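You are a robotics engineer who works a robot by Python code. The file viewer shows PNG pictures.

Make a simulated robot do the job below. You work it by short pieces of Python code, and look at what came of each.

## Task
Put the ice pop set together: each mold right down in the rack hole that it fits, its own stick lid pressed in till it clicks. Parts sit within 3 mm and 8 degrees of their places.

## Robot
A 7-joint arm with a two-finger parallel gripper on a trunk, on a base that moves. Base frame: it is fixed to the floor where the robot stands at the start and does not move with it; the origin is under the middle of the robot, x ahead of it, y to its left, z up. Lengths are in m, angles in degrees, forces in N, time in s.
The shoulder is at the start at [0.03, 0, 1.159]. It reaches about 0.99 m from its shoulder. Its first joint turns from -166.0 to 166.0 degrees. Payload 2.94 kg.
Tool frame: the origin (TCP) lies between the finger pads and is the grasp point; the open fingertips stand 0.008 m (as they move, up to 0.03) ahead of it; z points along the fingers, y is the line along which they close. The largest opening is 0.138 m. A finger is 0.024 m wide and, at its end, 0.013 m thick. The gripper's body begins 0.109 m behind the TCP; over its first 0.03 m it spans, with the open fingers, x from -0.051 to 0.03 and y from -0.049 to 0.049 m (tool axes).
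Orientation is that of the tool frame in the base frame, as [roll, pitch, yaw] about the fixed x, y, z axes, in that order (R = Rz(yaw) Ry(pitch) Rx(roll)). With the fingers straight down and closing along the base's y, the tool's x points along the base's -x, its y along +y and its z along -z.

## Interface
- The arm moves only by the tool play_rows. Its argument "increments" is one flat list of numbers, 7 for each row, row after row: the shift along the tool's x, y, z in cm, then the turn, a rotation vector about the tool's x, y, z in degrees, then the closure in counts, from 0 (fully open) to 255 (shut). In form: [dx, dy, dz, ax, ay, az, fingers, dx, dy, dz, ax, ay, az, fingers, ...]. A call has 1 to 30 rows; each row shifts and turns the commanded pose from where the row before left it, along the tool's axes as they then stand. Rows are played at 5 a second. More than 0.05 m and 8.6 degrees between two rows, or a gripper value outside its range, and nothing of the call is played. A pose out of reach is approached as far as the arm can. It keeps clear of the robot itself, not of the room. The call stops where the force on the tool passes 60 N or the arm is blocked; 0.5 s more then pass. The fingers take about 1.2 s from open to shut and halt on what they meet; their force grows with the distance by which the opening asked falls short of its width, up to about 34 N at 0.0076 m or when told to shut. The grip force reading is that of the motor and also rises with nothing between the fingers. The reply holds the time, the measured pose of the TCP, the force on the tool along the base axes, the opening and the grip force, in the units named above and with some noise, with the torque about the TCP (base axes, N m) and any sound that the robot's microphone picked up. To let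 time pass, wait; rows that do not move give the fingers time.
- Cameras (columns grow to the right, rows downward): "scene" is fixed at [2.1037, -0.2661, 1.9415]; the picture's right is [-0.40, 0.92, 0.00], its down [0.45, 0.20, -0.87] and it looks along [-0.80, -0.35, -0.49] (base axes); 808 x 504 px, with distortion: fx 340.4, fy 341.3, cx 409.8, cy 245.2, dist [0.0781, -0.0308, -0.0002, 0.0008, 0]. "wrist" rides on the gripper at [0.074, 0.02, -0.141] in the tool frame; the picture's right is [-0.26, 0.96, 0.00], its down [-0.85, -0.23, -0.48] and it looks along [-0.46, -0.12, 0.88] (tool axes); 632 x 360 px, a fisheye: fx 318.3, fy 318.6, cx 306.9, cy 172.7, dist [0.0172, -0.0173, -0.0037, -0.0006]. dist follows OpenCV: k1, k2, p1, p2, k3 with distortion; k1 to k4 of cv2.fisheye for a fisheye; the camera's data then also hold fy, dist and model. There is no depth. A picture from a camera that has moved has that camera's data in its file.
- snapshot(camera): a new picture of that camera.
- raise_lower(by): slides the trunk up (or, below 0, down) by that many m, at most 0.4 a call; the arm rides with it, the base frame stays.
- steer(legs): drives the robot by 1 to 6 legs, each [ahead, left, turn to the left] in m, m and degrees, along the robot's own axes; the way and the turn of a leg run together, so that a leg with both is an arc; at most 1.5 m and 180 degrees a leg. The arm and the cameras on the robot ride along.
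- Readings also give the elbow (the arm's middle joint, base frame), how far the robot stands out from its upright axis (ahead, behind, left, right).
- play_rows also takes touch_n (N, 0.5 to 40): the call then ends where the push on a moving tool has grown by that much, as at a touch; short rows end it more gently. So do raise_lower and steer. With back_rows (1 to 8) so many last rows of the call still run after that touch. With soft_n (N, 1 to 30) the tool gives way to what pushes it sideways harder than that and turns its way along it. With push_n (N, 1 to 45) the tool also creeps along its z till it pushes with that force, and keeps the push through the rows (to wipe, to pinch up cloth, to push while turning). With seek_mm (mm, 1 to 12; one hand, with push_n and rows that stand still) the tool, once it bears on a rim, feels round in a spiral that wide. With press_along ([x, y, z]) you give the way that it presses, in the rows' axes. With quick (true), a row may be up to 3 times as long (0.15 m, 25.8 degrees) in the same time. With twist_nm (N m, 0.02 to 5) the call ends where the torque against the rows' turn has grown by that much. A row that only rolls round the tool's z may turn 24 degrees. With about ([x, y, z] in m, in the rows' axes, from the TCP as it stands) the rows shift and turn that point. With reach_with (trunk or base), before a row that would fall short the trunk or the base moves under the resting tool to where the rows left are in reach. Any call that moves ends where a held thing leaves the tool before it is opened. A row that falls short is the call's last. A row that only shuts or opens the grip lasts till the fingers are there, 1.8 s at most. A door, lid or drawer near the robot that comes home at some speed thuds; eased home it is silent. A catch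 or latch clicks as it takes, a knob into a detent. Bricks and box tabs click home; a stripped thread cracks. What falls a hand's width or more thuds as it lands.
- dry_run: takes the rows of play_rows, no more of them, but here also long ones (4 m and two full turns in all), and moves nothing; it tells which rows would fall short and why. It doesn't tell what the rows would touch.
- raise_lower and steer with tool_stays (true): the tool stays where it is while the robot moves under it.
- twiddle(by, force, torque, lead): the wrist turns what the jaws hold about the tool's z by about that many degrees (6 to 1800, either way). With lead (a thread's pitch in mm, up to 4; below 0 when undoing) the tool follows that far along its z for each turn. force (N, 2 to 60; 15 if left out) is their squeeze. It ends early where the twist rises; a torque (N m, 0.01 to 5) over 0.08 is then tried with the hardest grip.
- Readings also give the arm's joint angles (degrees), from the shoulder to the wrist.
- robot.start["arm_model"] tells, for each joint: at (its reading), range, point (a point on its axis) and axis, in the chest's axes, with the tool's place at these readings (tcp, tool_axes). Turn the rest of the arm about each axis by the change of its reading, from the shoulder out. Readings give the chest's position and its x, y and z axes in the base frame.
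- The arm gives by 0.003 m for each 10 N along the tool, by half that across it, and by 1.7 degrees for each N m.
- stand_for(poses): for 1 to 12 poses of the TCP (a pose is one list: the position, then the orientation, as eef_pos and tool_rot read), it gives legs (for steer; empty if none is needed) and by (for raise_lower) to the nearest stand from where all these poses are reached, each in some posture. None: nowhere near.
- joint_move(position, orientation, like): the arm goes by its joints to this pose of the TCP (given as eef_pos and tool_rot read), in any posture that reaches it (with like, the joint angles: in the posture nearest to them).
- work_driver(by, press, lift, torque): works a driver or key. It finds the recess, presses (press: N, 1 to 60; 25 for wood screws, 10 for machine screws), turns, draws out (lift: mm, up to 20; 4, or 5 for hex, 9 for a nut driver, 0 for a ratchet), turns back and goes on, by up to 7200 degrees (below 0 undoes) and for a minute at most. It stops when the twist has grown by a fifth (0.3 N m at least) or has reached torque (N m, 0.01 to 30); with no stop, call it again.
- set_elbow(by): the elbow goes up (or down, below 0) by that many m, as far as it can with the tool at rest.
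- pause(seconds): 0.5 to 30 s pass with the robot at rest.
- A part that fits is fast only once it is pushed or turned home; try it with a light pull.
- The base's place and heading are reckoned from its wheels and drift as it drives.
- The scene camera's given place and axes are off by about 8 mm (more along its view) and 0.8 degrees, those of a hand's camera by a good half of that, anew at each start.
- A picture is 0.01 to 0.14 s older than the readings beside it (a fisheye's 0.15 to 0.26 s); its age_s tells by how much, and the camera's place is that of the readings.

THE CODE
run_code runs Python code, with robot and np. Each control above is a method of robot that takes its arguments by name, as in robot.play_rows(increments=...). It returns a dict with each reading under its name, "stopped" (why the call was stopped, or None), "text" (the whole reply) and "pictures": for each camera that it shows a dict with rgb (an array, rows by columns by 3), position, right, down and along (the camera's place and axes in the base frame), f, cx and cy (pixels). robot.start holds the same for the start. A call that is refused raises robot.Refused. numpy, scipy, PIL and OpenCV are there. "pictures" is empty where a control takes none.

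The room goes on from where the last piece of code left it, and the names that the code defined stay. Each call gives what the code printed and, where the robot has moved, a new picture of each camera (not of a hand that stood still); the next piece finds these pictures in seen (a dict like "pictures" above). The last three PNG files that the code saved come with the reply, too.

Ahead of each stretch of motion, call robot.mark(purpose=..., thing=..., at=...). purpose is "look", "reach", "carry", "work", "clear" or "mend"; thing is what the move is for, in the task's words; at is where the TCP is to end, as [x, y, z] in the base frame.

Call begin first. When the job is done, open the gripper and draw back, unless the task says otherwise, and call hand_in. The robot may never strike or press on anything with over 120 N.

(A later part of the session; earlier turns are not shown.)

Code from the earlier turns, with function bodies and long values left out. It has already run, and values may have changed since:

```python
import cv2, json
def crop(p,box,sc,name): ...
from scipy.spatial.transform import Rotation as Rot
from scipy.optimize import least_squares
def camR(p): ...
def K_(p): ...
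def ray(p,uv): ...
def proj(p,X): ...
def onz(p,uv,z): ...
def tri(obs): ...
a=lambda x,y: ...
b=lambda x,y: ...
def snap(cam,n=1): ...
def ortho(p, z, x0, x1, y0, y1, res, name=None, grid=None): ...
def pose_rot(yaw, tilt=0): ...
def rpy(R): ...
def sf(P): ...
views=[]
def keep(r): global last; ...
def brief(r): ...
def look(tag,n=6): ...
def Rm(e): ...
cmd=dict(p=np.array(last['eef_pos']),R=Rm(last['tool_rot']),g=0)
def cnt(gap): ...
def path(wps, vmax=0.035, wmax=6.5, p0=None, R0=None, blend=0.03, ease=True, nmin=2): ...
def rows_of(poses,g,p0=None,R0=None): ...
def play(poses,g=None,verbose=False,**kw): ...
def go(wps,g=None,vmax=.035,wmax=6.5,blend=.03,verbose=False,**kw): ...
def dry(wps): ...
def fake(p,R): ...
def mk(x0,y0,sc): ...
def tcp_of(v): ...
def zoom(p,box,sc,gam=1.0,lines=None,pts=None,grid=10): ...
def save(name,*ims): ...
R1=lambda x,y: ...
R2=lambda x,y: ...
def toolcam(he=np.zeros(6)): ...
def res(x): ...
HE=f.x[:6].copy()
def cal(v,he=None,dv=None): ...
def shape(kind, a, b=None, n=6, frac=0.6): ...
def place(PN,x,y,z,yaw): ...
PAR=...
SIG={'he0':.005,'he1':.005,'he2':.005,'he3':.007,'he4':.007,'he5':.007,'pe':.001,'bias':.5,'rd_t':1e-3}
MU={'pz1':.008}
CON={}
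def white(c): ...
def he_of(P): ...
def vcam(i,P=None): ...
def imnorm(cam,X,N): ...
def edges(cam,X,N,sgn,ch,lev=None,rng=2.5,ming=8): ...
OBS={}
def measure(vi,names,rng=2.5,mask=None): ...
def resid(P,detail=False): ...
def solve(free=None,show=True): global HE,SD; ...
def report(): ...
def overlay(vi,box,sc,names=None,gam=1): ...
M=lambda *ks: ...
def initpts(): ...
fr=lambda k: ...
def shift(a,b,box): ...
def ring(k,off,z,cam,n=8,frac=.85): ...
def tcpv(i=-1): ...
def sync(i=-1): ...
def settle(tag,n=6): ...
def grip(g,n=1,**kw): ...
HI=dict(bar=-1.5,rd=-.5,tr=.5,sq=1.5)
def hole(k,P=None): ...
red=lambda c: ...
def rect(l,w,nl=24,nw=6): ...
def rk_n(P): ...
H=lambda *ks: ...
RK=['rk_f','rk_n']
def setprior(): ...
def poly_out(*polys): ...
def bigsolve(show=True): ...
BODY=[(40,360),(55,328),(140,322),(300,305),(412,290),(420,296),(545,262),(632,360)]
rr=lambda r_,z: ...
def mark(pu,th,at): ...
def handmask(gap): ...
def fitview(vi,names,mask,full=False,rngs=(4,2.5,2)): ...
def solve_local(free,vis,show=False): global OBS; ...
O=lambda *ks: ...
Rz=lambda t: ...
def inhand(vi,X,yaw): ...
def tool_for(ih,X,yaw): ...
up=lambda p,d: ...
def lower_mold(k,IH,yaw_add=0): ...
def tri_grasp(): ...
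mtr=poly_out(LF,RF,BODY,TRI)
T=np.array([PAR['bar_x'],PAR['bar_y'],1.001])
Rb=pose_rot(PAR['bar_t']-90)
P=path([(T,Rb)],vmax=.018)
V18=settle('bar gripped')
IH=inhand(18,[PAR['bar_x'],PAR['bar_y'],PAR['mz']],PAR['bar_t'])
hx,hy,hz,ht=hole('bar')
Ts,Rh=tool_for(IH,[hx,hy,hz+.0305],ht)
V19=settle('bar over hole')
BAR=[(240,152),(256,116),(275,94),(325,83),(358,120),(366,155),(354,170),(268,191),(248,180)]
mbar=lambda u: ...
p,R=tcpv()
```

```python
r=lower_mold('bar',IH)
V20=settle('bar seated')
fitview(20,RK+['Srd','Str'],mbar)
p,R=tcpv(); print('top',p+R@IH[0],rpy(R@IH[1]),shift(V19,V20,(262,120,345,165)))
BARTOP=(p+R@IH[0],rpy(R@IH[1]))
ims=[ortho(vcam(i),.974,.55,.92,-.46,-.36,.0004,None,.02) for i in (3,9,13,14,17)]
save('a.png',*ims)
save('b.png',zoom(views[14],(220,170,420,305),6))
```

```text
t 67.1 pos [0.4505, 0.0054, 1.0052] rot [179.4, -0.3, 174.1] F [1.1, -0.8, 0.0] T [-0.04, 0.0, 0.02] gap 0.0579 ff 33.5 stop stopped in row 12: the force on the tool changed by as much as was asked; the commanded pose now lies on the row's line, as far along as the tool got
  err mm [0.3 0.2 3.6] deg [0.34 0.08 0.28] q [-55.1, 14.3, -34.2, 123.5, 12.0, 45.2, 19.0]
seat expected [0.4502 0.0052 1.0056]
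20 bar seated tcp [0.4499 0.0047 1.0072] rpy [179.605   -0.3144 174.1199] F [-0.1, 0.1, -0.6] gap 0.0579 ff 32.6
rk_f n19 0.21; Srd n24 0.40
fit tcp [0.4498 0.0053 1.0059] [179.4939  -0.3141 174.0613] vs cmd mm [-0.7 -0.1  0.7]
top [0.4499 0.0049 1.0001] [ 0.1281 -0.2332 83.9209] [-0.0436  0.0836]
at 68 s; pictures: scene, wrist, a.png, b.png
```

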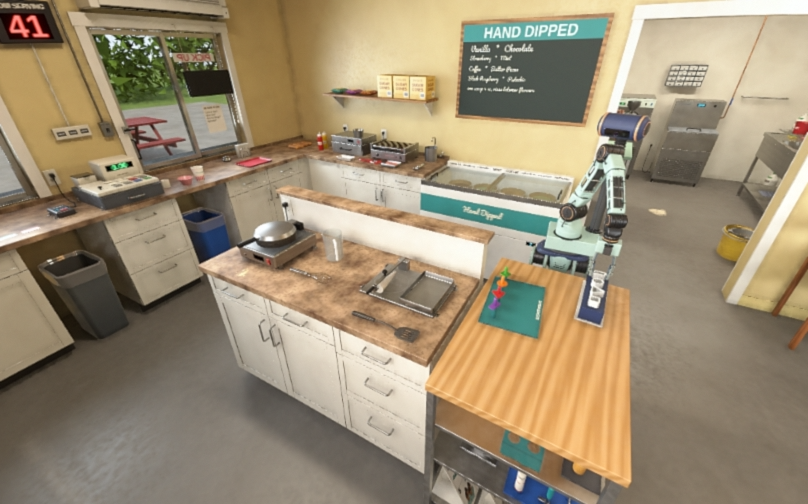

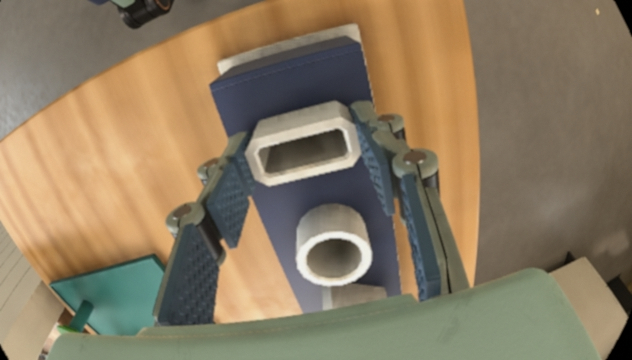

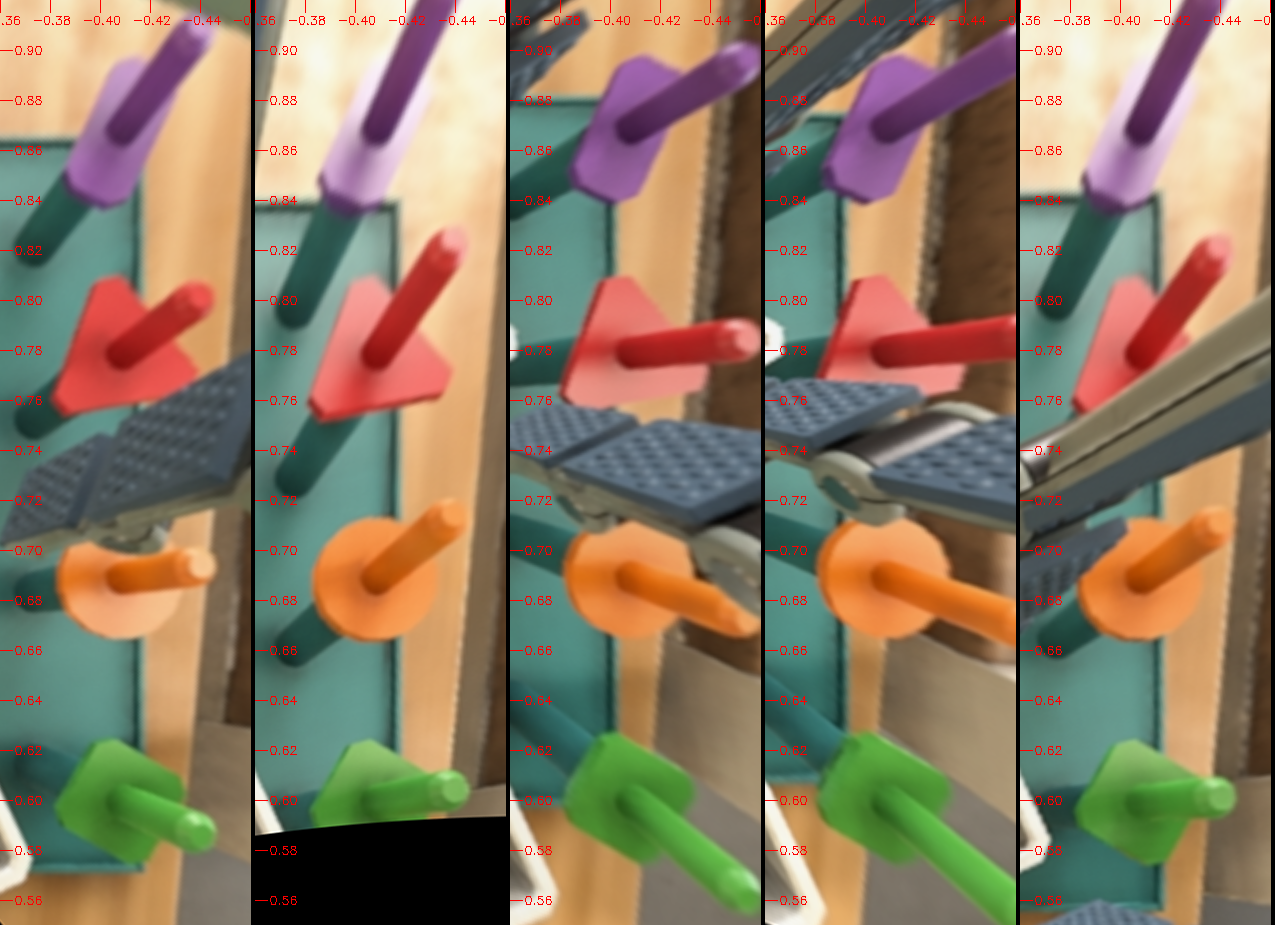

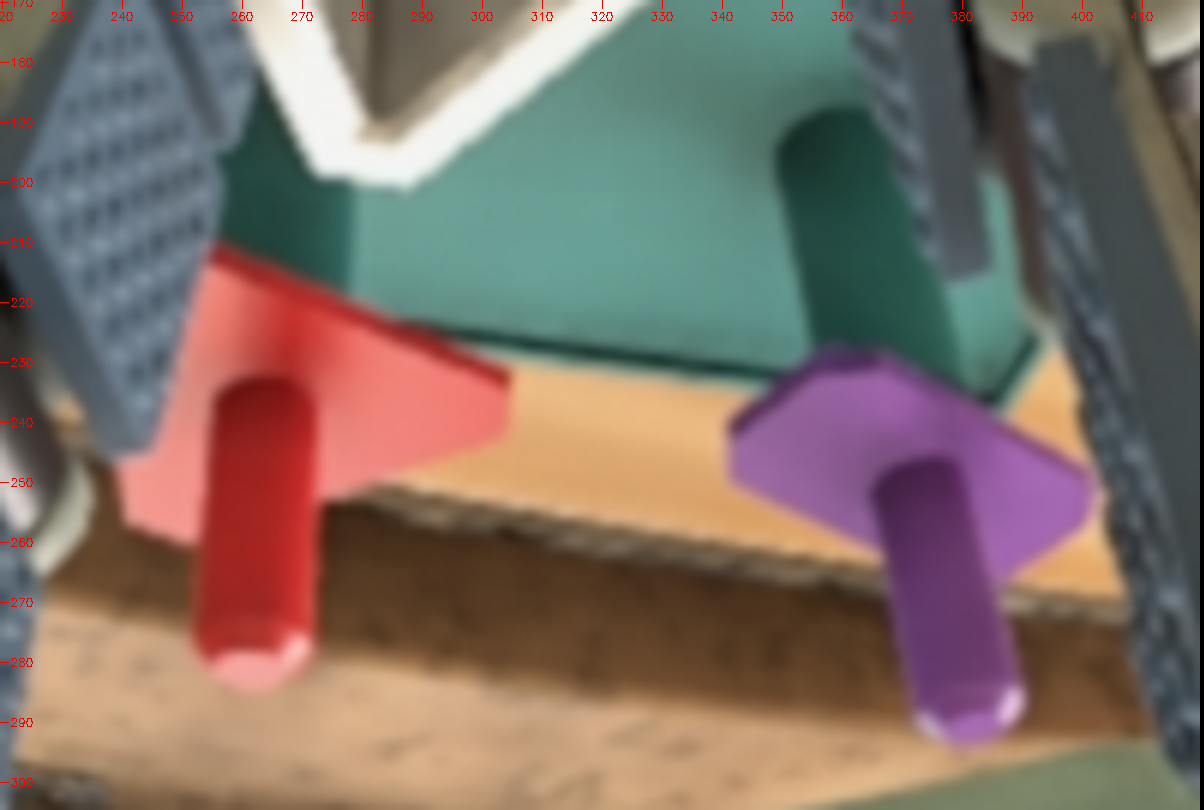

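```python
def o2uv(vi,c,r_): return proj(vcam(vi),[.92-r_*.0004,-.36-c*.0004,.974])[0]
tops=dict(tr=[(3,199,297),(9,198,239),(13,236,341),(17,198,246)],rd=[(3,202,566),(9,197,514),(17,194,520)],sq=[(3,202,835),(9,199,789),(17,200,796)],bar=[(3,200,30),(13,238,60)])
for k,v in tops.items(): print(k,tri([(vcam(i),o2uv(i,c,r_)) for i,c,r_ in v]))
nrm=lambda c:c/(c.sum(-1,keepdims=True)+30)*300
LCH=dict(sq=lambda c:c[...,1]-.6*c[...,2]-.4*c[...,0], rd=lambda c:c[...,0]-c[...,2], tr=lambda c:c[...,0]-1.3*c[...,1]+.3*c[...,2], bar=lambda c:.25*c[...,0]+.75*c[...,2]-c[...,1])
PAR.update(lz=.974,lth=.003,lw=.0056,bias3=0.,Lsq_x=.599,Lsq_y=-.408,Lsq_t=-31,Lrd_x=.689,Lrd_y=-.408,Lrd_t=0,Ltr_x=.779,Ltr_y=-.408,Ltr_t=69,Lbar_x=.869,Lbar_y=-.408,Lbar_t=-22)
SIG.update(Lrd_t=.001,bias3=.3,lth=.001); MU['lth']=.003
for k in HI:
    CON['L'+k+'_f']=dict(f=lambda P,k=k:place(shape(k,P[k+'_a']+P['lw'],P.get(k+'_b',0)+P['lw']),P['L'+k+'_x'],P['L'+k+'_y'],P['lz'],P['L'+k+'_t']),sgn=-1,ch=LCH[k],side=1,b='bias3',ming=4)
    CON['L'+k+'_n']=dict(f=lambda P,k=k:place(shape(k,P[k+'_a']+P['lw'],P.get(k+'_b',0)+P['lw']),P['L'+k+'_x'],P['L'+k+'_y'],P['lz']-P['lth'],P['L'+k+'_t']),sgn=-1,ch=LCH[k],side=-1,b='bias3',ming=4)
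LL=lambda *ks:['L'+k+e for k in ks for e in('_f','_n')]
def handle_mask(vi):
    cam=vcam(vi); ps=[]
    for k in HI:
        X=np.vstack([place(shape('rd',.0095),PAR['L'+k+'_x'],PAR['L'+k+'_y'],z,0)[0] for z in(PAR['lz'],PAR['lz']+.047)]); ps.append(cv2.convexHull(proj(cam,X).astype(np.float32))[:,0])
    return poly_out(*ps)
LV={2:('rd','tr'),3:('sq','tr','bar'),4:('sq',),9:('rd','tr'),10:('rd','tr'),13:('sq','tr','bar'),14:('sq','rd','tr','bar'),17:('sq','rd'),18:('sq','tr')}
for rng in (3,2):
    for vi,ks in LV.items():
        hm=handle_mask(vi); fm=handmask(views[vi]['gap']); measure(vi,LL(*ks),rng,lambda u:hm(u) and fm(u))
    solve_local(lambda k:k[0] in 'Ll' or k=='bias3',list(LV),rng==2)
det=resid(PAR,True); print('; '.join('%s n%d %.2f'%(k,len(v),np.sqrt(np.mean(v**2))) for k,v in det.items() if k[1][0]=='L'))
save('a.png',overlay(13,(40,130,400,265),4)); save('b.png',overlay(3,(70,45,340,320),4))
```

```text
tr (array([ 0.7782, -0.4081,  1.0128]), [array([0.2, 0.1]), array([0.3, 0.2]), array([-0.1,  0.1]), array([-0.4,  0.2])])
rd (array([ 0.6886, -0.4071,  1.0138]), [array([ 0.9, -0.9]), array([0.2, 0.7]), array([-0.9,  1.4])])
sq (array([ 0.5995, -0.4089,  1.0127]), [array([ 0.3, -0.3]), array([-0.1,  0.2]), array([-0.2,  0.3])])
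bar (array([ 0.8692, -0.4105,  1.0108]), [array([-0. ,  0.4]), array([-0.2, -0.4])])
lz 973.9±0.2; lth 4.0±0.2; lw 5.4±0.1; bias3 0.1±0.1; Lsq_x 599.5±0.1; Lsq_y -408.9±0.1; Lsq_t -30.0±0.3; Lrd_x 689.1±0.1; Lrd_y -408.9±0.1; Lrd_t 0.0±0.0; Ltr_x 779.0±0.1; Ltr_y -408.7±0.1; Ltr_t 70.2±0.2; Lbar_x 869.4±0.2; Lbar_y -409.1±0.2; Lbar_t -25.7±0.5
(2, 'Lrd_f') n7 0.21; (2, 'Lrd_n') n10 0.25; (2, 'Ltr_f') n12 0.24; (2, 'Ltr_n') n16 0.16; (3, 'Lsq_f') n13 0.13; (3, 'Lsq_n') n12 0.32; (3, 'Ltr_f') n3 0.36; (3, 'Ltr_n') n12 0.47; (3, 'Lbar_f') n9 0.41; (3, 'Lbar_n') n12 0.36; (4, 'Lsq_f') n14 0.19; (4, 'Lsq_n') n12 0.27; (9, 'Lrd_f') n10 0.21; (9, 'Lrd_n') n12 0.20; (9, 'Ltr_f') n4 0.36; (9, 'Ltr_n') n16 0.40; (10, 'Lrd_f') n8 0.34; (10, 'Lrd_n') n11 0.31; (10, 'Ltr_f') n4 0.18; (10, 'Ltr_n') n16 0.20; (13, 'Lsq_f') n8 0.17; (13, 'Lsq_n') n12 0.14; (13, 'Ltr_f') n9 0.19; (13, 'Ltr_n') n8 0.32; (13, 'Lbar_f') n7 0.30; (13, 'Lbar_n') n12 0.23; (14, 'Lsq_f') n8 0.13; (14, 'Lsq_n') n12 0.42; (14, 'Lrd_f') n5 0.62; (14, 'Lrd_n') n8 0.23; (14, 'Ltr_f') n5 0.60; (14, 'Ltr_n') n6 0.31; (14, 'Lbar_f') n8 0.14; (14, 'Lbar_n') n10 0.43; (17, 'Lsq_f') n8 0.20; (17, 'Lsq_n') n12 0.36; (17, 'Lrd_f') n5 0.17; (17, 'Lrd_n') n7 0.39; (18, 'Lsq_f') n8 0.32; (18, 'Lsq_n') n12 0.74; (18, 'Ltr_f') n4 0.09; (18, 'Ltr_n') n15 0.59
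at 68 s; pictures: a.png, b.png
```

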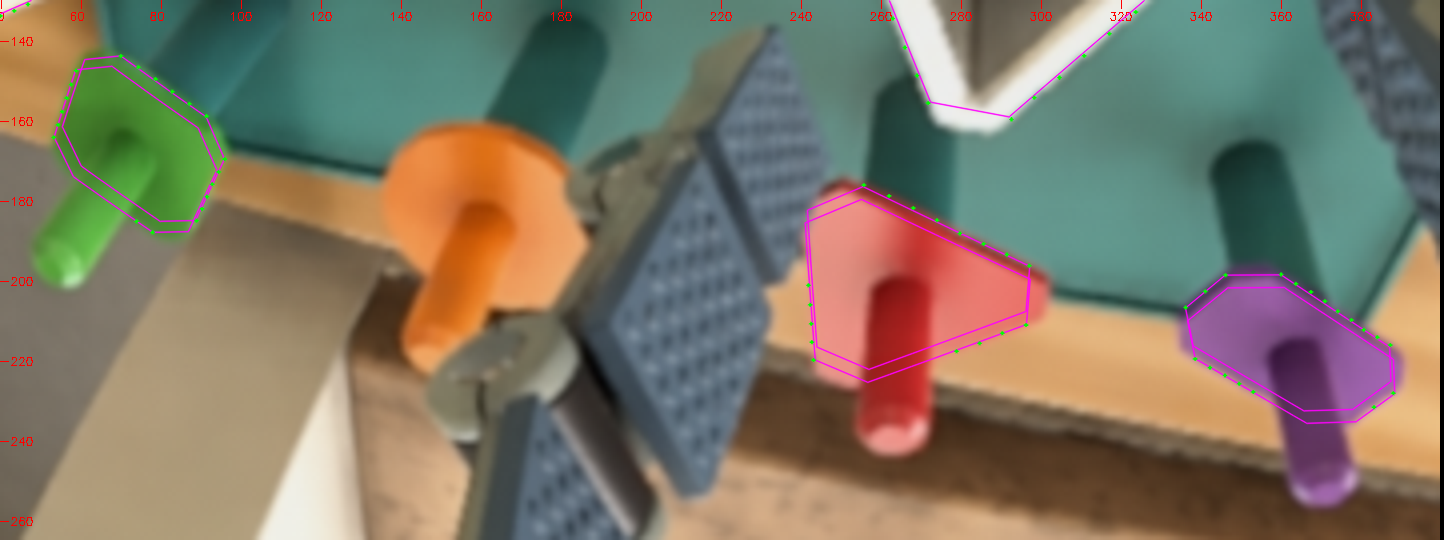

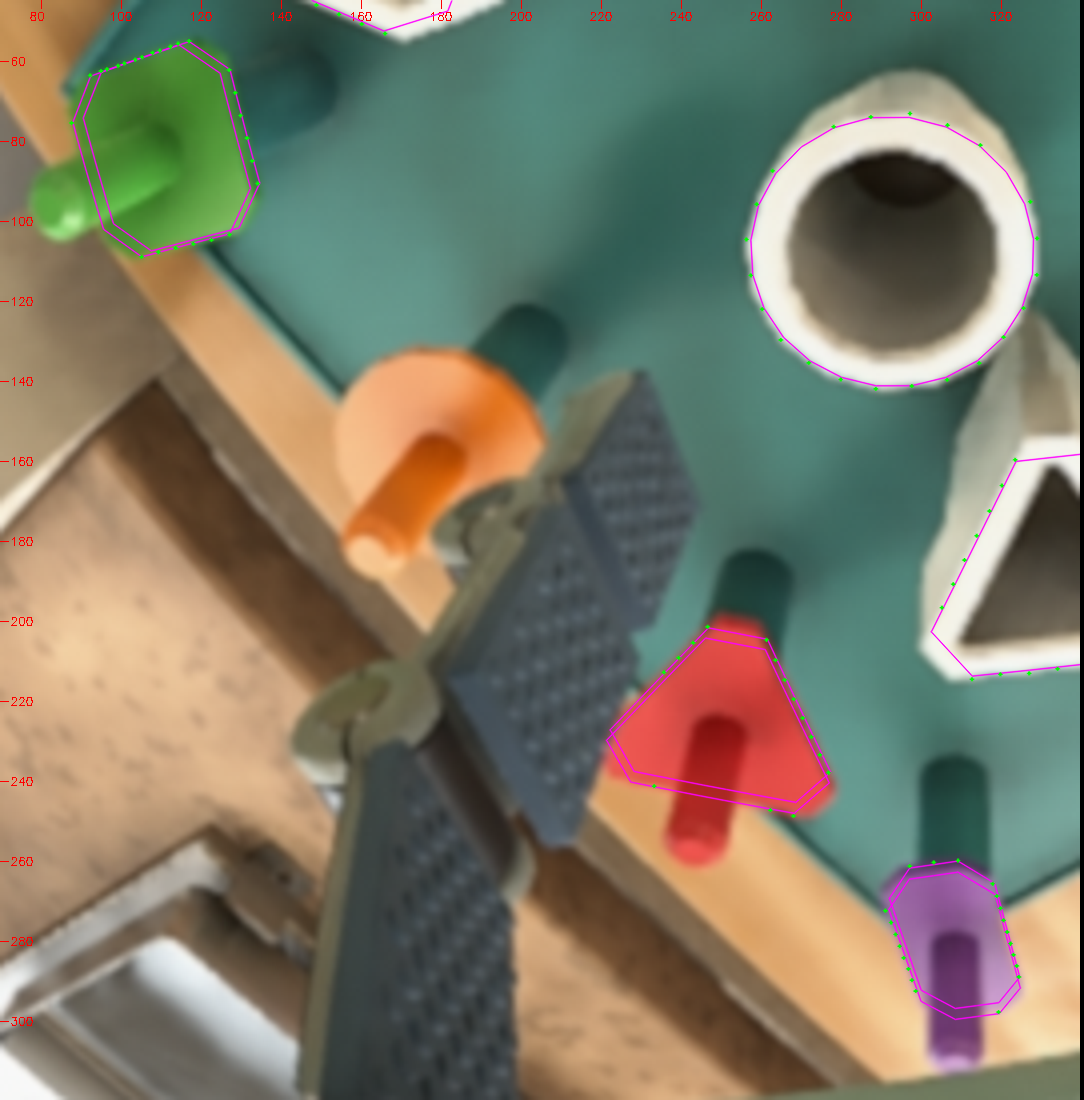

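```python
PAR.update(Sbar_x=BARTOP[0][0],Sbar_y=BARTOP[0][1],Sbar_t=BARTOP[1][2])
sync(); p=cmd['p']
mark('clear','flat mold',up(p,.06))
r=grip(cnt(.075))
def lid_grasp(k,yaw,tilt):
    R=pose_rot(yaw,tilt); t=np.radians(tilt)
    # lowest pad corner 4 mm over the plate, handle axis through the pad's middle
    d=.0135; h=.004+(.0295-d)*np.cos(t)+.012*np.sin(t)
    return np.array([PAR['L'+k+'_x'],PAR['L'+k+'_y'],PAR['lz']+h])-R[:,2]*d,R
T,Rl=lid_grasp('sq',-30,0); print(T)
mark('reach','green square stick lid',T)
P=path([(up(p,.058),cmd['R']),(up(T,.07),Rl),(up(T,.048),Rl)],vmax=.037,blend=.025)
r=play(P,np.r_[[cnt(.075)]*4,np.linspace(cnt(.075),cnt(.04),4),[cnt(.04)]*(len(P)-8)])
V21=settle('above green')
def lidmask(vi):
    hm=handle_mask(vi); fm=handmask(views[vi]['gap']); return lambda u:hm(u) and fm(u)
fitview(21,LL('sq','rd','tr'),lidmask(21))
save('a.png',overlay(21,(150,40,500,320),4))
```

```text
t 68.1 pos [0.4505, 0.0054, 1.0052] rot [179.4, -0.3, 174.1] F [0.1, -0.3, -0.6] T [0.02, 0.01, 0.03] gap 0.0746 ff 0.0 stop None
  err mm [ 0.7  0.1 -0.7] deg [ 0.09 -0.02  0.04] q [-55.1, 14.3, -34.2, 123.5, 12.1, 45.2, 19.0]
[ 0.5995 -0.4089  1.0074]
t 71.8 pos [0.6006, -0.4075, 1.056] rot [-179.8, 0.1, 150.1] F [0.0, 0.7, -0.4] T [-0.02, -0.04, -0.02] gap 0.0393 ff 0.0 stop None
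  err mm [1.1 1.4 0.6] deg [-0.22  0.01  0.1 ] q [-0.7, 39.6, -43.9, 81.8, 27.9, 69.8, -16.4]
21 above green tcp [ 0.6    -0.408   1.0562] rpy [-179.7187    0.1302  150.1419] F [-0.5, 0.6, -0.4] gap 0.0393 ff 0.1
Lsq_f n11 0.19; Lsq_n n9 0.17; Ltr_f n8 0.29; Ltr_n n1 0.13
fit tcp [ 0.6003 -0.4081  1.0559] [-179.7457    0.1565  150.0333] vs cmd mm [0.8 0.8 0.6]
at 72 s; pictures: scene, wrist, a.png
```

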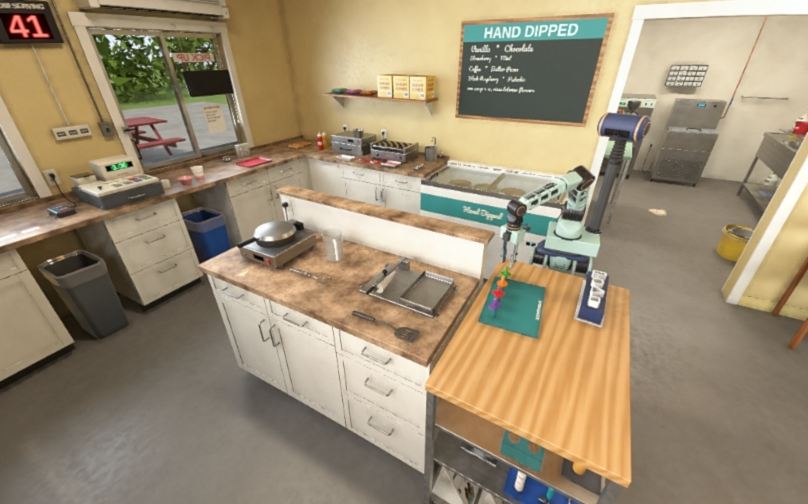

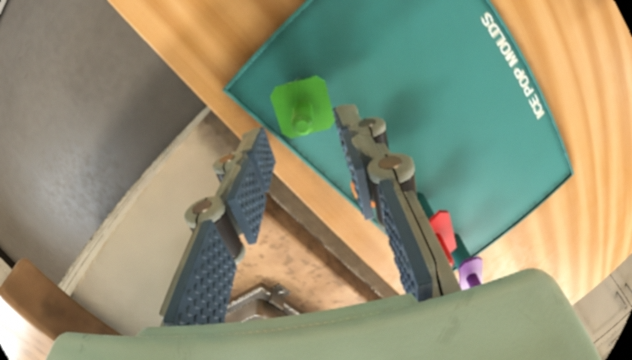

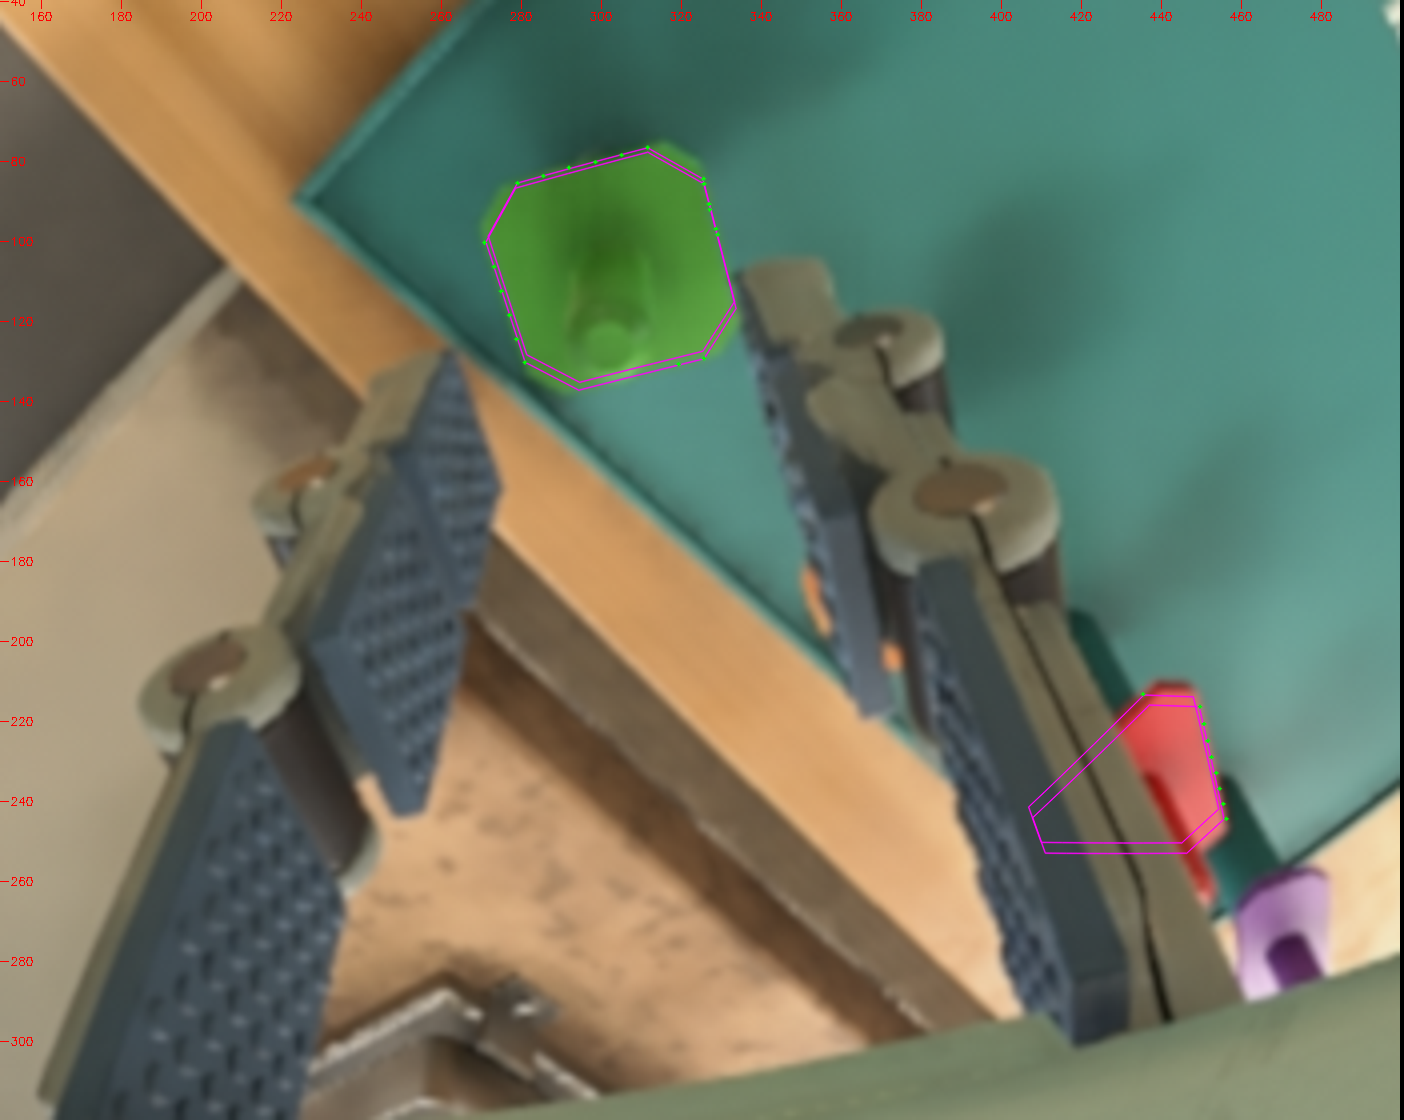

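```python
sync(); T,Rl=lid_grasp('sq',-30,0)
P=path([(T,Rl)],vmax=.018)
r=play(P+[P[-1]]*2,[cnt(.04)]*(len(P)+1)+[255])
V22=settle('green gripped')
measure(22,[]); setprior()
for j in range(6): PAR['v22_%d'%j]=MU['v22_%d'%j]
save('a.png',overlay(22,(220,60,420,260),5,LL('sq')))
```

```text
t 74.3 pos [0.6, -0.4102, 1.0073] rot [-179.9, -0.1, 150.0] F [-1.0, 0.0, -0.5] T [-0.01, -0.01, -0.01] gap 0.0142 ff 33.7 stop None
  err mm [ 0.5 -1.3 -0.1] deg [-0.04  0.14  0.  ] q [0.6, 42.5, -41.5, 84.9, 29.8, 64.1, -18.0]
22 green gripped tcp [ 0.5992 -0.4096  1.0087] rpy [-179.9196   -0.1554  150.1388] F [0.2, -0.5, 0.6] gap 0.0142 ff 33.8
at 75 s; pictures: scene, wrist, a.png
```

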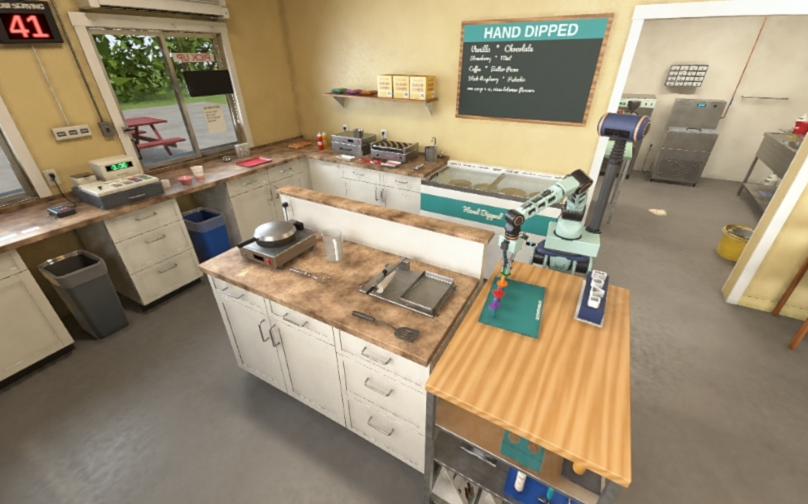

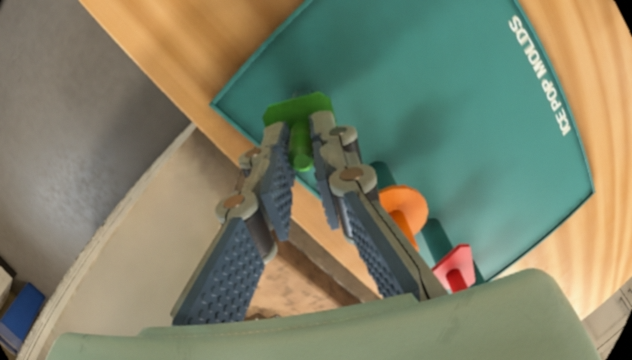

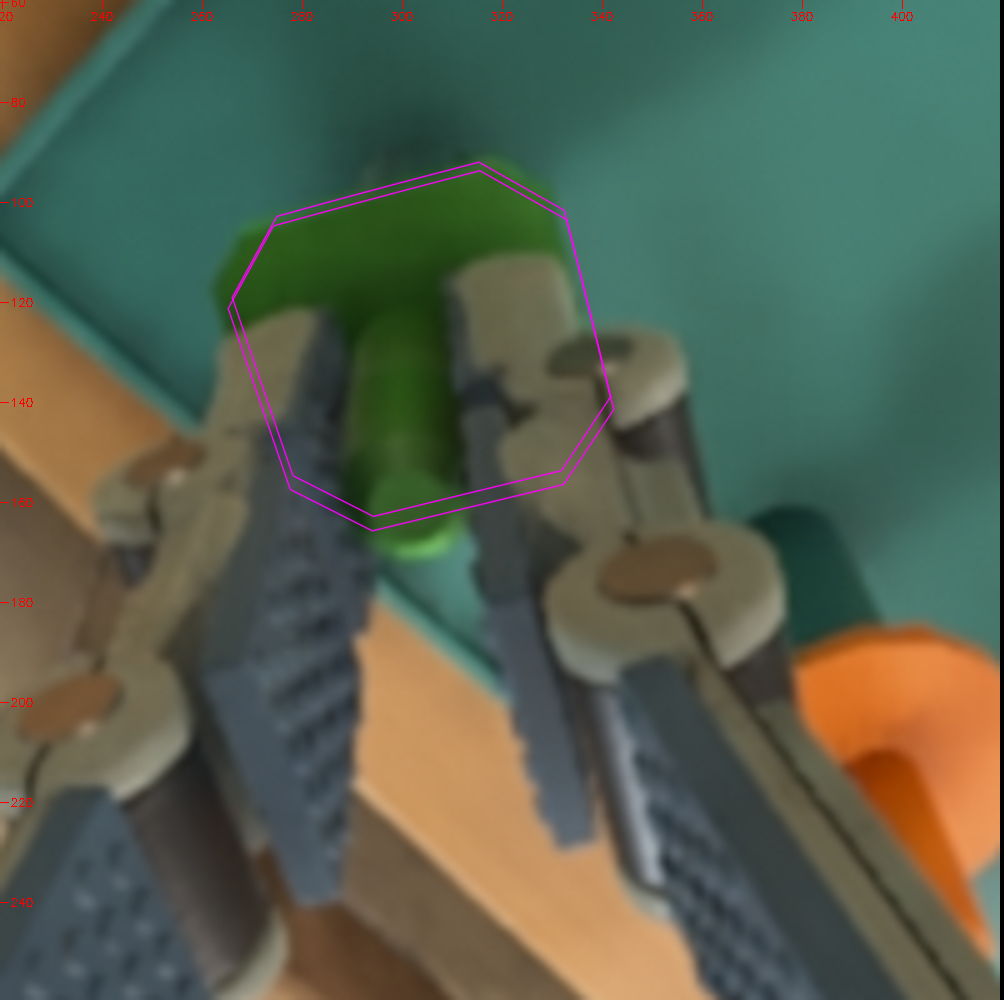

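```python
LF14=[(166,328),(222,222),(212,200),(236,185),(236,155),(260,146),(262,124),(288,118),(296,180),(292,243),(272,262),(252,325)]
RF14=[(305,112),(333,106),(340,124),(360,127),(362,160),(380,170),(382,200),(456,295),(415,305),(345,240),(327,234),(310,170)]
m14=poly_out(LF14,RF14,BODY)
hm=handle_mask(22); fitview(22,LL('rd','tr'),lambda u:hm(u) and m14(u))
IH=inhand(22,[PAR['Lsq_x'],PAR['Lsq_y'],PAR['lz']-PAR['lth']],PAR['Lsq_t']); print(IH[0]); IH[0][1]=-.0003
# seated square mold from earlier views
measure(16,['Ssq','Srd'],2.5,mtr); measure(15,['Srd'],2.5,mtr); measure(9,['Srd'],2.5)
for k in HI: SIG['S'+k+'_z']=.002; MU['S'+k+'_z']=.9993
solve_local(lambda k:k[0]=='S',[9,15,16,19,20],True)
sync()
S=lambda k:np.array([PAR['S'+k+'_x'],PAR['S'+k+'_y'],PAR['S'+k+'_z']])
Ts,Rh=tool_for(IH,S('sq'),PAR['Ssq_t']); print(Ts,rpy(Rh))
mark('carry','green square stick lid to the square mold',Ts)
r=go([(up(cmd['p'],.118),cmd['R']),(up(Ts,.085),Rh)],vmax=.03,blend=.035)
V23=settle('green over mold')
save('a.png',overlay(23,(180,0,420,260),4,['Ssq','Str']+RK))
crop(snap('scene',6),(570,250,630,330),12,'b.png')
```

```text
Lrd_f n5 0.30; Lrd_n n5 0.34; Ltr_f n8 0.28; Ltr_n n5 0.53
fit tcp [ 0.5993 -0.4097  1.0082] [-179.9205   -0.1068  150.045 ] vs cmd mm [-0.2 -0.9  0.8]
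[0.0002 0.0009 0.0383]
Sbar_x 449.9±100.0; Sbar_y 4.9±100.0; Sbar_t 83.9±100.0; Sbar_z 999.3±2.0; Srd_x 527.9±0.1; Srd_y -4.0±0.1; Srd_t -6.4±0.0; Srd_z 999.1±0.2; Str_x 606.4±1.2; Str_y -12.8±0.3; Str_t -95.4±0.5; Str_z 998.5±1.1; Ssq_x 683.1±0.7; Ssq_y -21.4±0.2; Ssq_t -7.0±0.6; Ssq_z 999.5±0.6
[ 0.6834 -0.0211  1.0378] [-179.9205   -0.1068  173.043 ]
t 79.1 pos [0.6823, -0.0214, 1.123] rot [179.8, 0.2, 173.1] F [-0.2, 0.5, -0.4] T [0.0, -0.01, 0.03] gap 0.0142 ff 33.5 stop None
  err mm [-1.1 -0.3  0.2] deg [ 0.24 -0.34  0.06] q [-32.9, 40.4, -37.1, 65.0, 23.4, 81.3, 6.3]
23 green over mold tcp [ 0.684  -0.0222  1.1228] rpy [179.9998  -0.2057 172.9937] F [0.3, 0.1, 0.0] gap 0.0142 ff 33.8
at 80 s; pictures: scene, wrist, a.png, b.png
```

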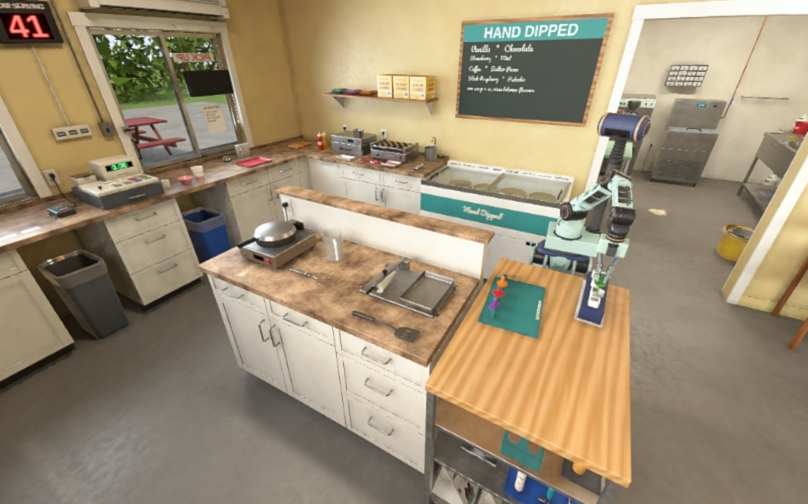

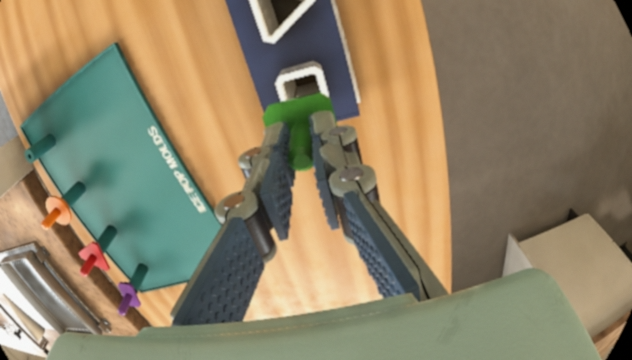

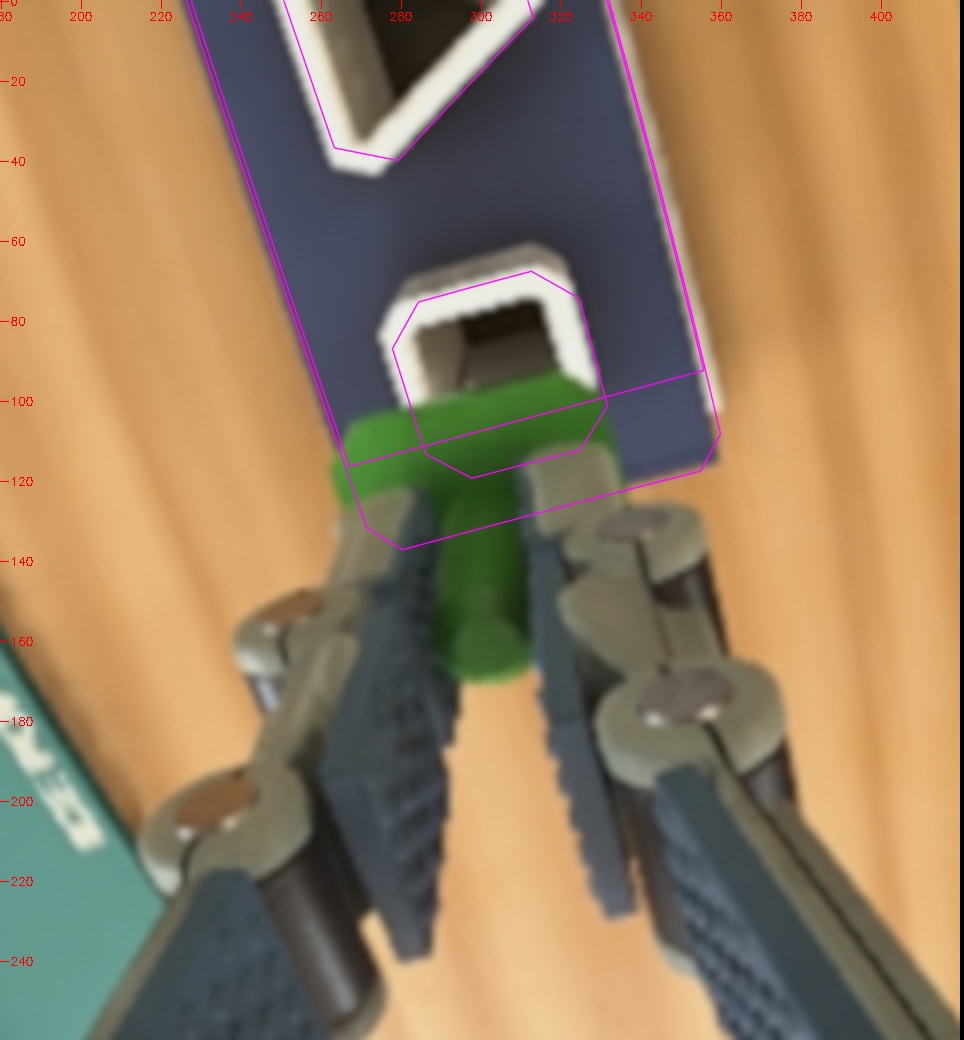

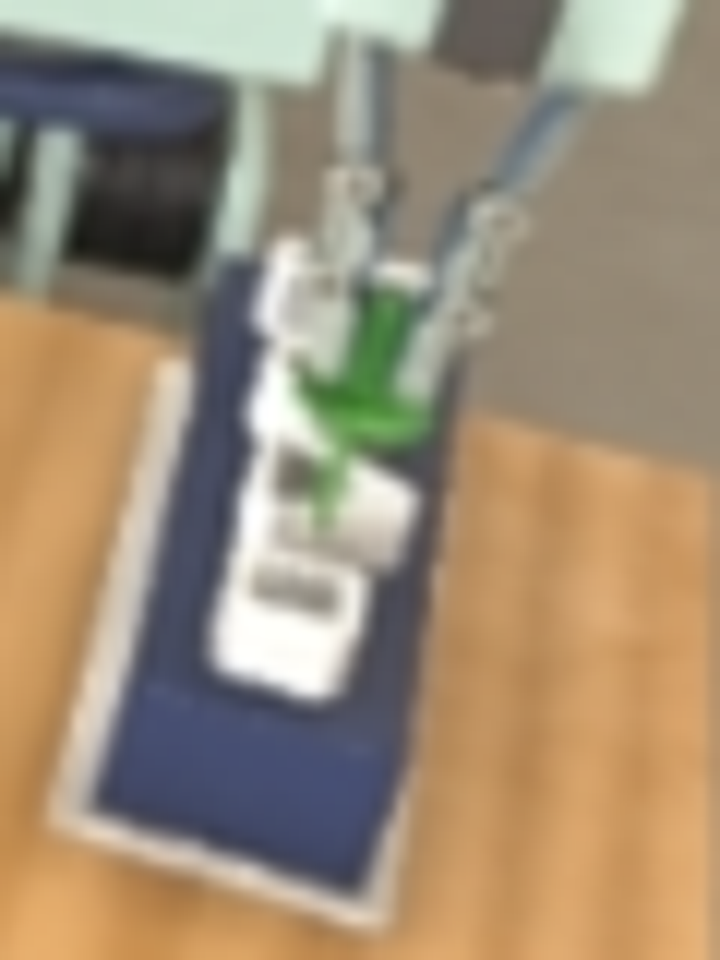

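```python
def support(k,w,ch):
    if k=='rd': return [(a_,PAR['rd_a']+w) for a_ in np.arange(0,360,7.5)]
    if k=='sq': return [(a_,PAR['sq_a']+w if a_%90==0 else ch) for a_ in range(0,360,45)]
    if k=='tr': return [(a_,PAR['tr_a']+w if a_%120==0 else ch) for a_ in range(0,360,60)]
    return [(a_,PAR['bar_a']+w if a_%180==0 else PAR['bar_b']+w if a_%90==0 else ch) for a_ in range(0,360,45)]
def polyverts(E):
    n=[np.array([np.cos(np.radians(a_)),np.sin(np.radians(a_))]) for a_,d in E]
    return np.array([np.linalg.solve([n[i-1],n[i]],[E[i-1][1],E[i][1]]) for i in range(len(E))]),np.array(n)
def polypts(E,step=.002):
    Vx,n=polyverts(E); P=[];N=[];I=[]
    for i in range(len(E)):
        a_,b_=Vx[i],Vx[(i+1)%len(E)]; L=np.linalg.norm(b_-a_); m=max(1,int((L-.004)/step)+1)
        for u in (np.linspace(.002/L,1-.002/L,m) if m>1 else [.5]): P.append(a_+(b_-a_)*u);N.append(n[i]);I.append(i)
    return np.array(P),np.array(N),np.array(I)
CH=dict(sq=.0255,tr=.0313,bar=.0268,rd=0)
for k,vis in(('sq',(9,2)),('tr',(4,13)),('bar',(17,4))):
    ds=[]
    for vi in vis:
        cam=vcam(vi); P_,N_,I_=polypts(support(k,PAR['wall'],CH[k])); X,N=place((P_,N_),PAR[k+'_x'],PAR[k+'_y'],PAR['mz'],PAR[k+'_t'])
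        for j,uv,n in edges(cam,X,N,-1,white,195,3):
            if I_[j]%2: ds.append((onz(cam,uv-n*PAR['bias'],PAR['mz'])[0]-X[j])@N[j])
    CH[k]+=np.median(ds); print(k,CH[k],len(ds),np.std(ds))
def fit_lid(vi,k,ih,mask,show=None,sig=(.0015,.001,.0004,3,1.)):
    # in-hand pose from the plate's silhouette; x: shift in tool x,y, along the lid axis, yaw, tilt about the closing line
    cam=toolcam(HE); cam['rgb']=views[vi]['rgb']; P_,N_,I_=polypts(support(k,PAR['lw'],CH[k]+PAR['lw']-PAR['wall']))
    def pose(x): return ih[0]+[x[0],x[1],0]+ih[1][:,2]*x[2],Rot.from_euler('y',x[4],degrees=True).as_matrix()@ih[1]@Rz(x[3])
    def lcam(x):
        t,R=pose(x); q=dict(cam); q['position']=R.T@(cam['position']-t); q['right'],q['down'],q['along']=(R.T@camR(cam)).T; return q
    x=np.zeros(5); X,N=place((P_,N_),0,0,0,0); far=((X-lcam(x)['position'])*N).sum(1)>0; X[far,2]=PAR['lth']
    for rng in (4,2.5,2):
        e=[o for o in edges(lcam(x),X,N,-1,LCH[k],None,rng,4) if mask(o[1])]
        j=np.array([o[0] for o in e]);uv=np.array([o[1] for o in e]);n=np.array([o[2] for o in e])
        f=least_squares(lambda y:np.r_[((proj(lcam(y*sig),X[j])-uv)*n).sum(1)/.5,y],x/sig,loss='soft_l1'); x=f.x*sig
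    print('lid fit mm',(x[:3]*1e3).round(2),'yaw,tilt',x[3:].round(2),'n',len(j),'rms',np.sqrt(np.mean(f.fun[:len(j)]**2))*.5,'sd',(np.sqrt(np.diag(np.linalg.inv(f.jac.T@f.jac)))*sig*[1e3,1e3,1e3,1,1]).round(2))
    if show:
        Vx=polyverts(support(k,PAR['lw'],CH[k]+PAR['lw']-PAR['wall']))[0]; Vx=np.r_[Vx,Vx[:1]]; c=lcam(x); cr=shape('rd',1)[0]; cr=np.r_[cr,cr[:1]]
        save(show,zoom(cam,(240,70,365,195),8,.8,[proj(c,np.c_[Vx,np.zeros(len(Vx))]),proj(c,np.c_[cr*.0071,np.full(len(cr),.041)]),proj(c,np.c_[cr*.0071,np.full(len(cr),.004)])],uv))
    return pose(x)
mlid=lambda u:m14(u) and u[1]<135
fit_lid(22,'sq',IH,mlid)
IH2=fit_lid(23,'sq',IH,mlid,'a.png'); print(IH2[0])
def lid_out(k,ih,grow=.002):
    Vx=polyverts(support(k,PAR['lw']+grow,CH[k]+grow))[0]; X=np.vstack([np.c_[Vx,np.zeros(len(Vx))],np.c_[Vx,np.full(len(Vx),.004)],place(shape('rd',.009),0,0,.044,0)[0]])
    m=poly_out(cv2.convexHull(proj(toolcam(HE),X@ih[1].T+ih[0]).astype(np.float32))[:,0]); return lambda u:m(u) and m14(u)
mm=lid_out('sq',IH2); hm=handle_mask(23)
fitview(23,['Ssq','Str']+RK+LL('rd','tr'),lambda u:mm(u) and hm(u))
solve_local(lambda k:k[0]=='S' or k.startswith('v23_'),[9,15,16,19,20,23],True)
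p,R=tcpv(); print('plate',p+R@IH2[0],rpy(R@IH2[1]),S('sq'),PAR['Ssq_t'])
save('b.png',overlay(23,(220,0,380,140),6))
```

```text
sq 0.025149129586074764 13 0.00039332936686732644
tr 0.030889354089330384 18 0.0003334681261396519
bar 0.026018289628425416 15 0.0001263511777758373
lid fit mm [ 0.23  0.09 -0.12] yaw,tilt [-0.17 -0.24] n 22 rms 0.16897009560171872 sd [0.15 0.16 0.4  0.54 1.02]
lid fit mm [-0.15 -0.2   0.13] yaw,tilt [-1.5   0.22] n 22 rms 0.20024132654785687 sd [0.15 0.16 0.41 0.55 1.01]
[ 0.     -0.0005  0.0382]
Ssq n13 0.11; Str n13 0.14; rk_f n17 0.14; Lrd_f n9 0.33; Lrd_n n9 0.75; Ltr_f n4 0.10; Ltr_n n16 0.42
fit tcp [ 0.6845 -0.0208  1.1231] [-179.9779   -0.1303  172.9886] vs cmd mm [1.1 0.2 0.3]
Sbar_x 449.9±100.0; Sbar_y 4.9±100.0; Sbar_t 83.9±100.0; Sbar_z 999.3±2.0; Srd_x 527.9±0.1; Srd_y -4.0±0.1; Srd_t -6.4±0.0; Srd_z 999.1±0.2; Str_x 606.0±0.4; Str_y -12.7±0.2; Str_t -95.5±0.4; Str_z 998.9±0.4; Ssq_x 682.8±0.3; Ssq_y -21.3±0.1; Ssq_t -6.9±0.5; Ssq_z 999.7±0.3
plate [ 0.6841 -0.0213  1.085 ] [ 0.054   0.2501 -8.5437] [ 0.6828 -0.0213  0.9997] -6.859953039654778
at 80 s; pictures: a.png, b.png
```

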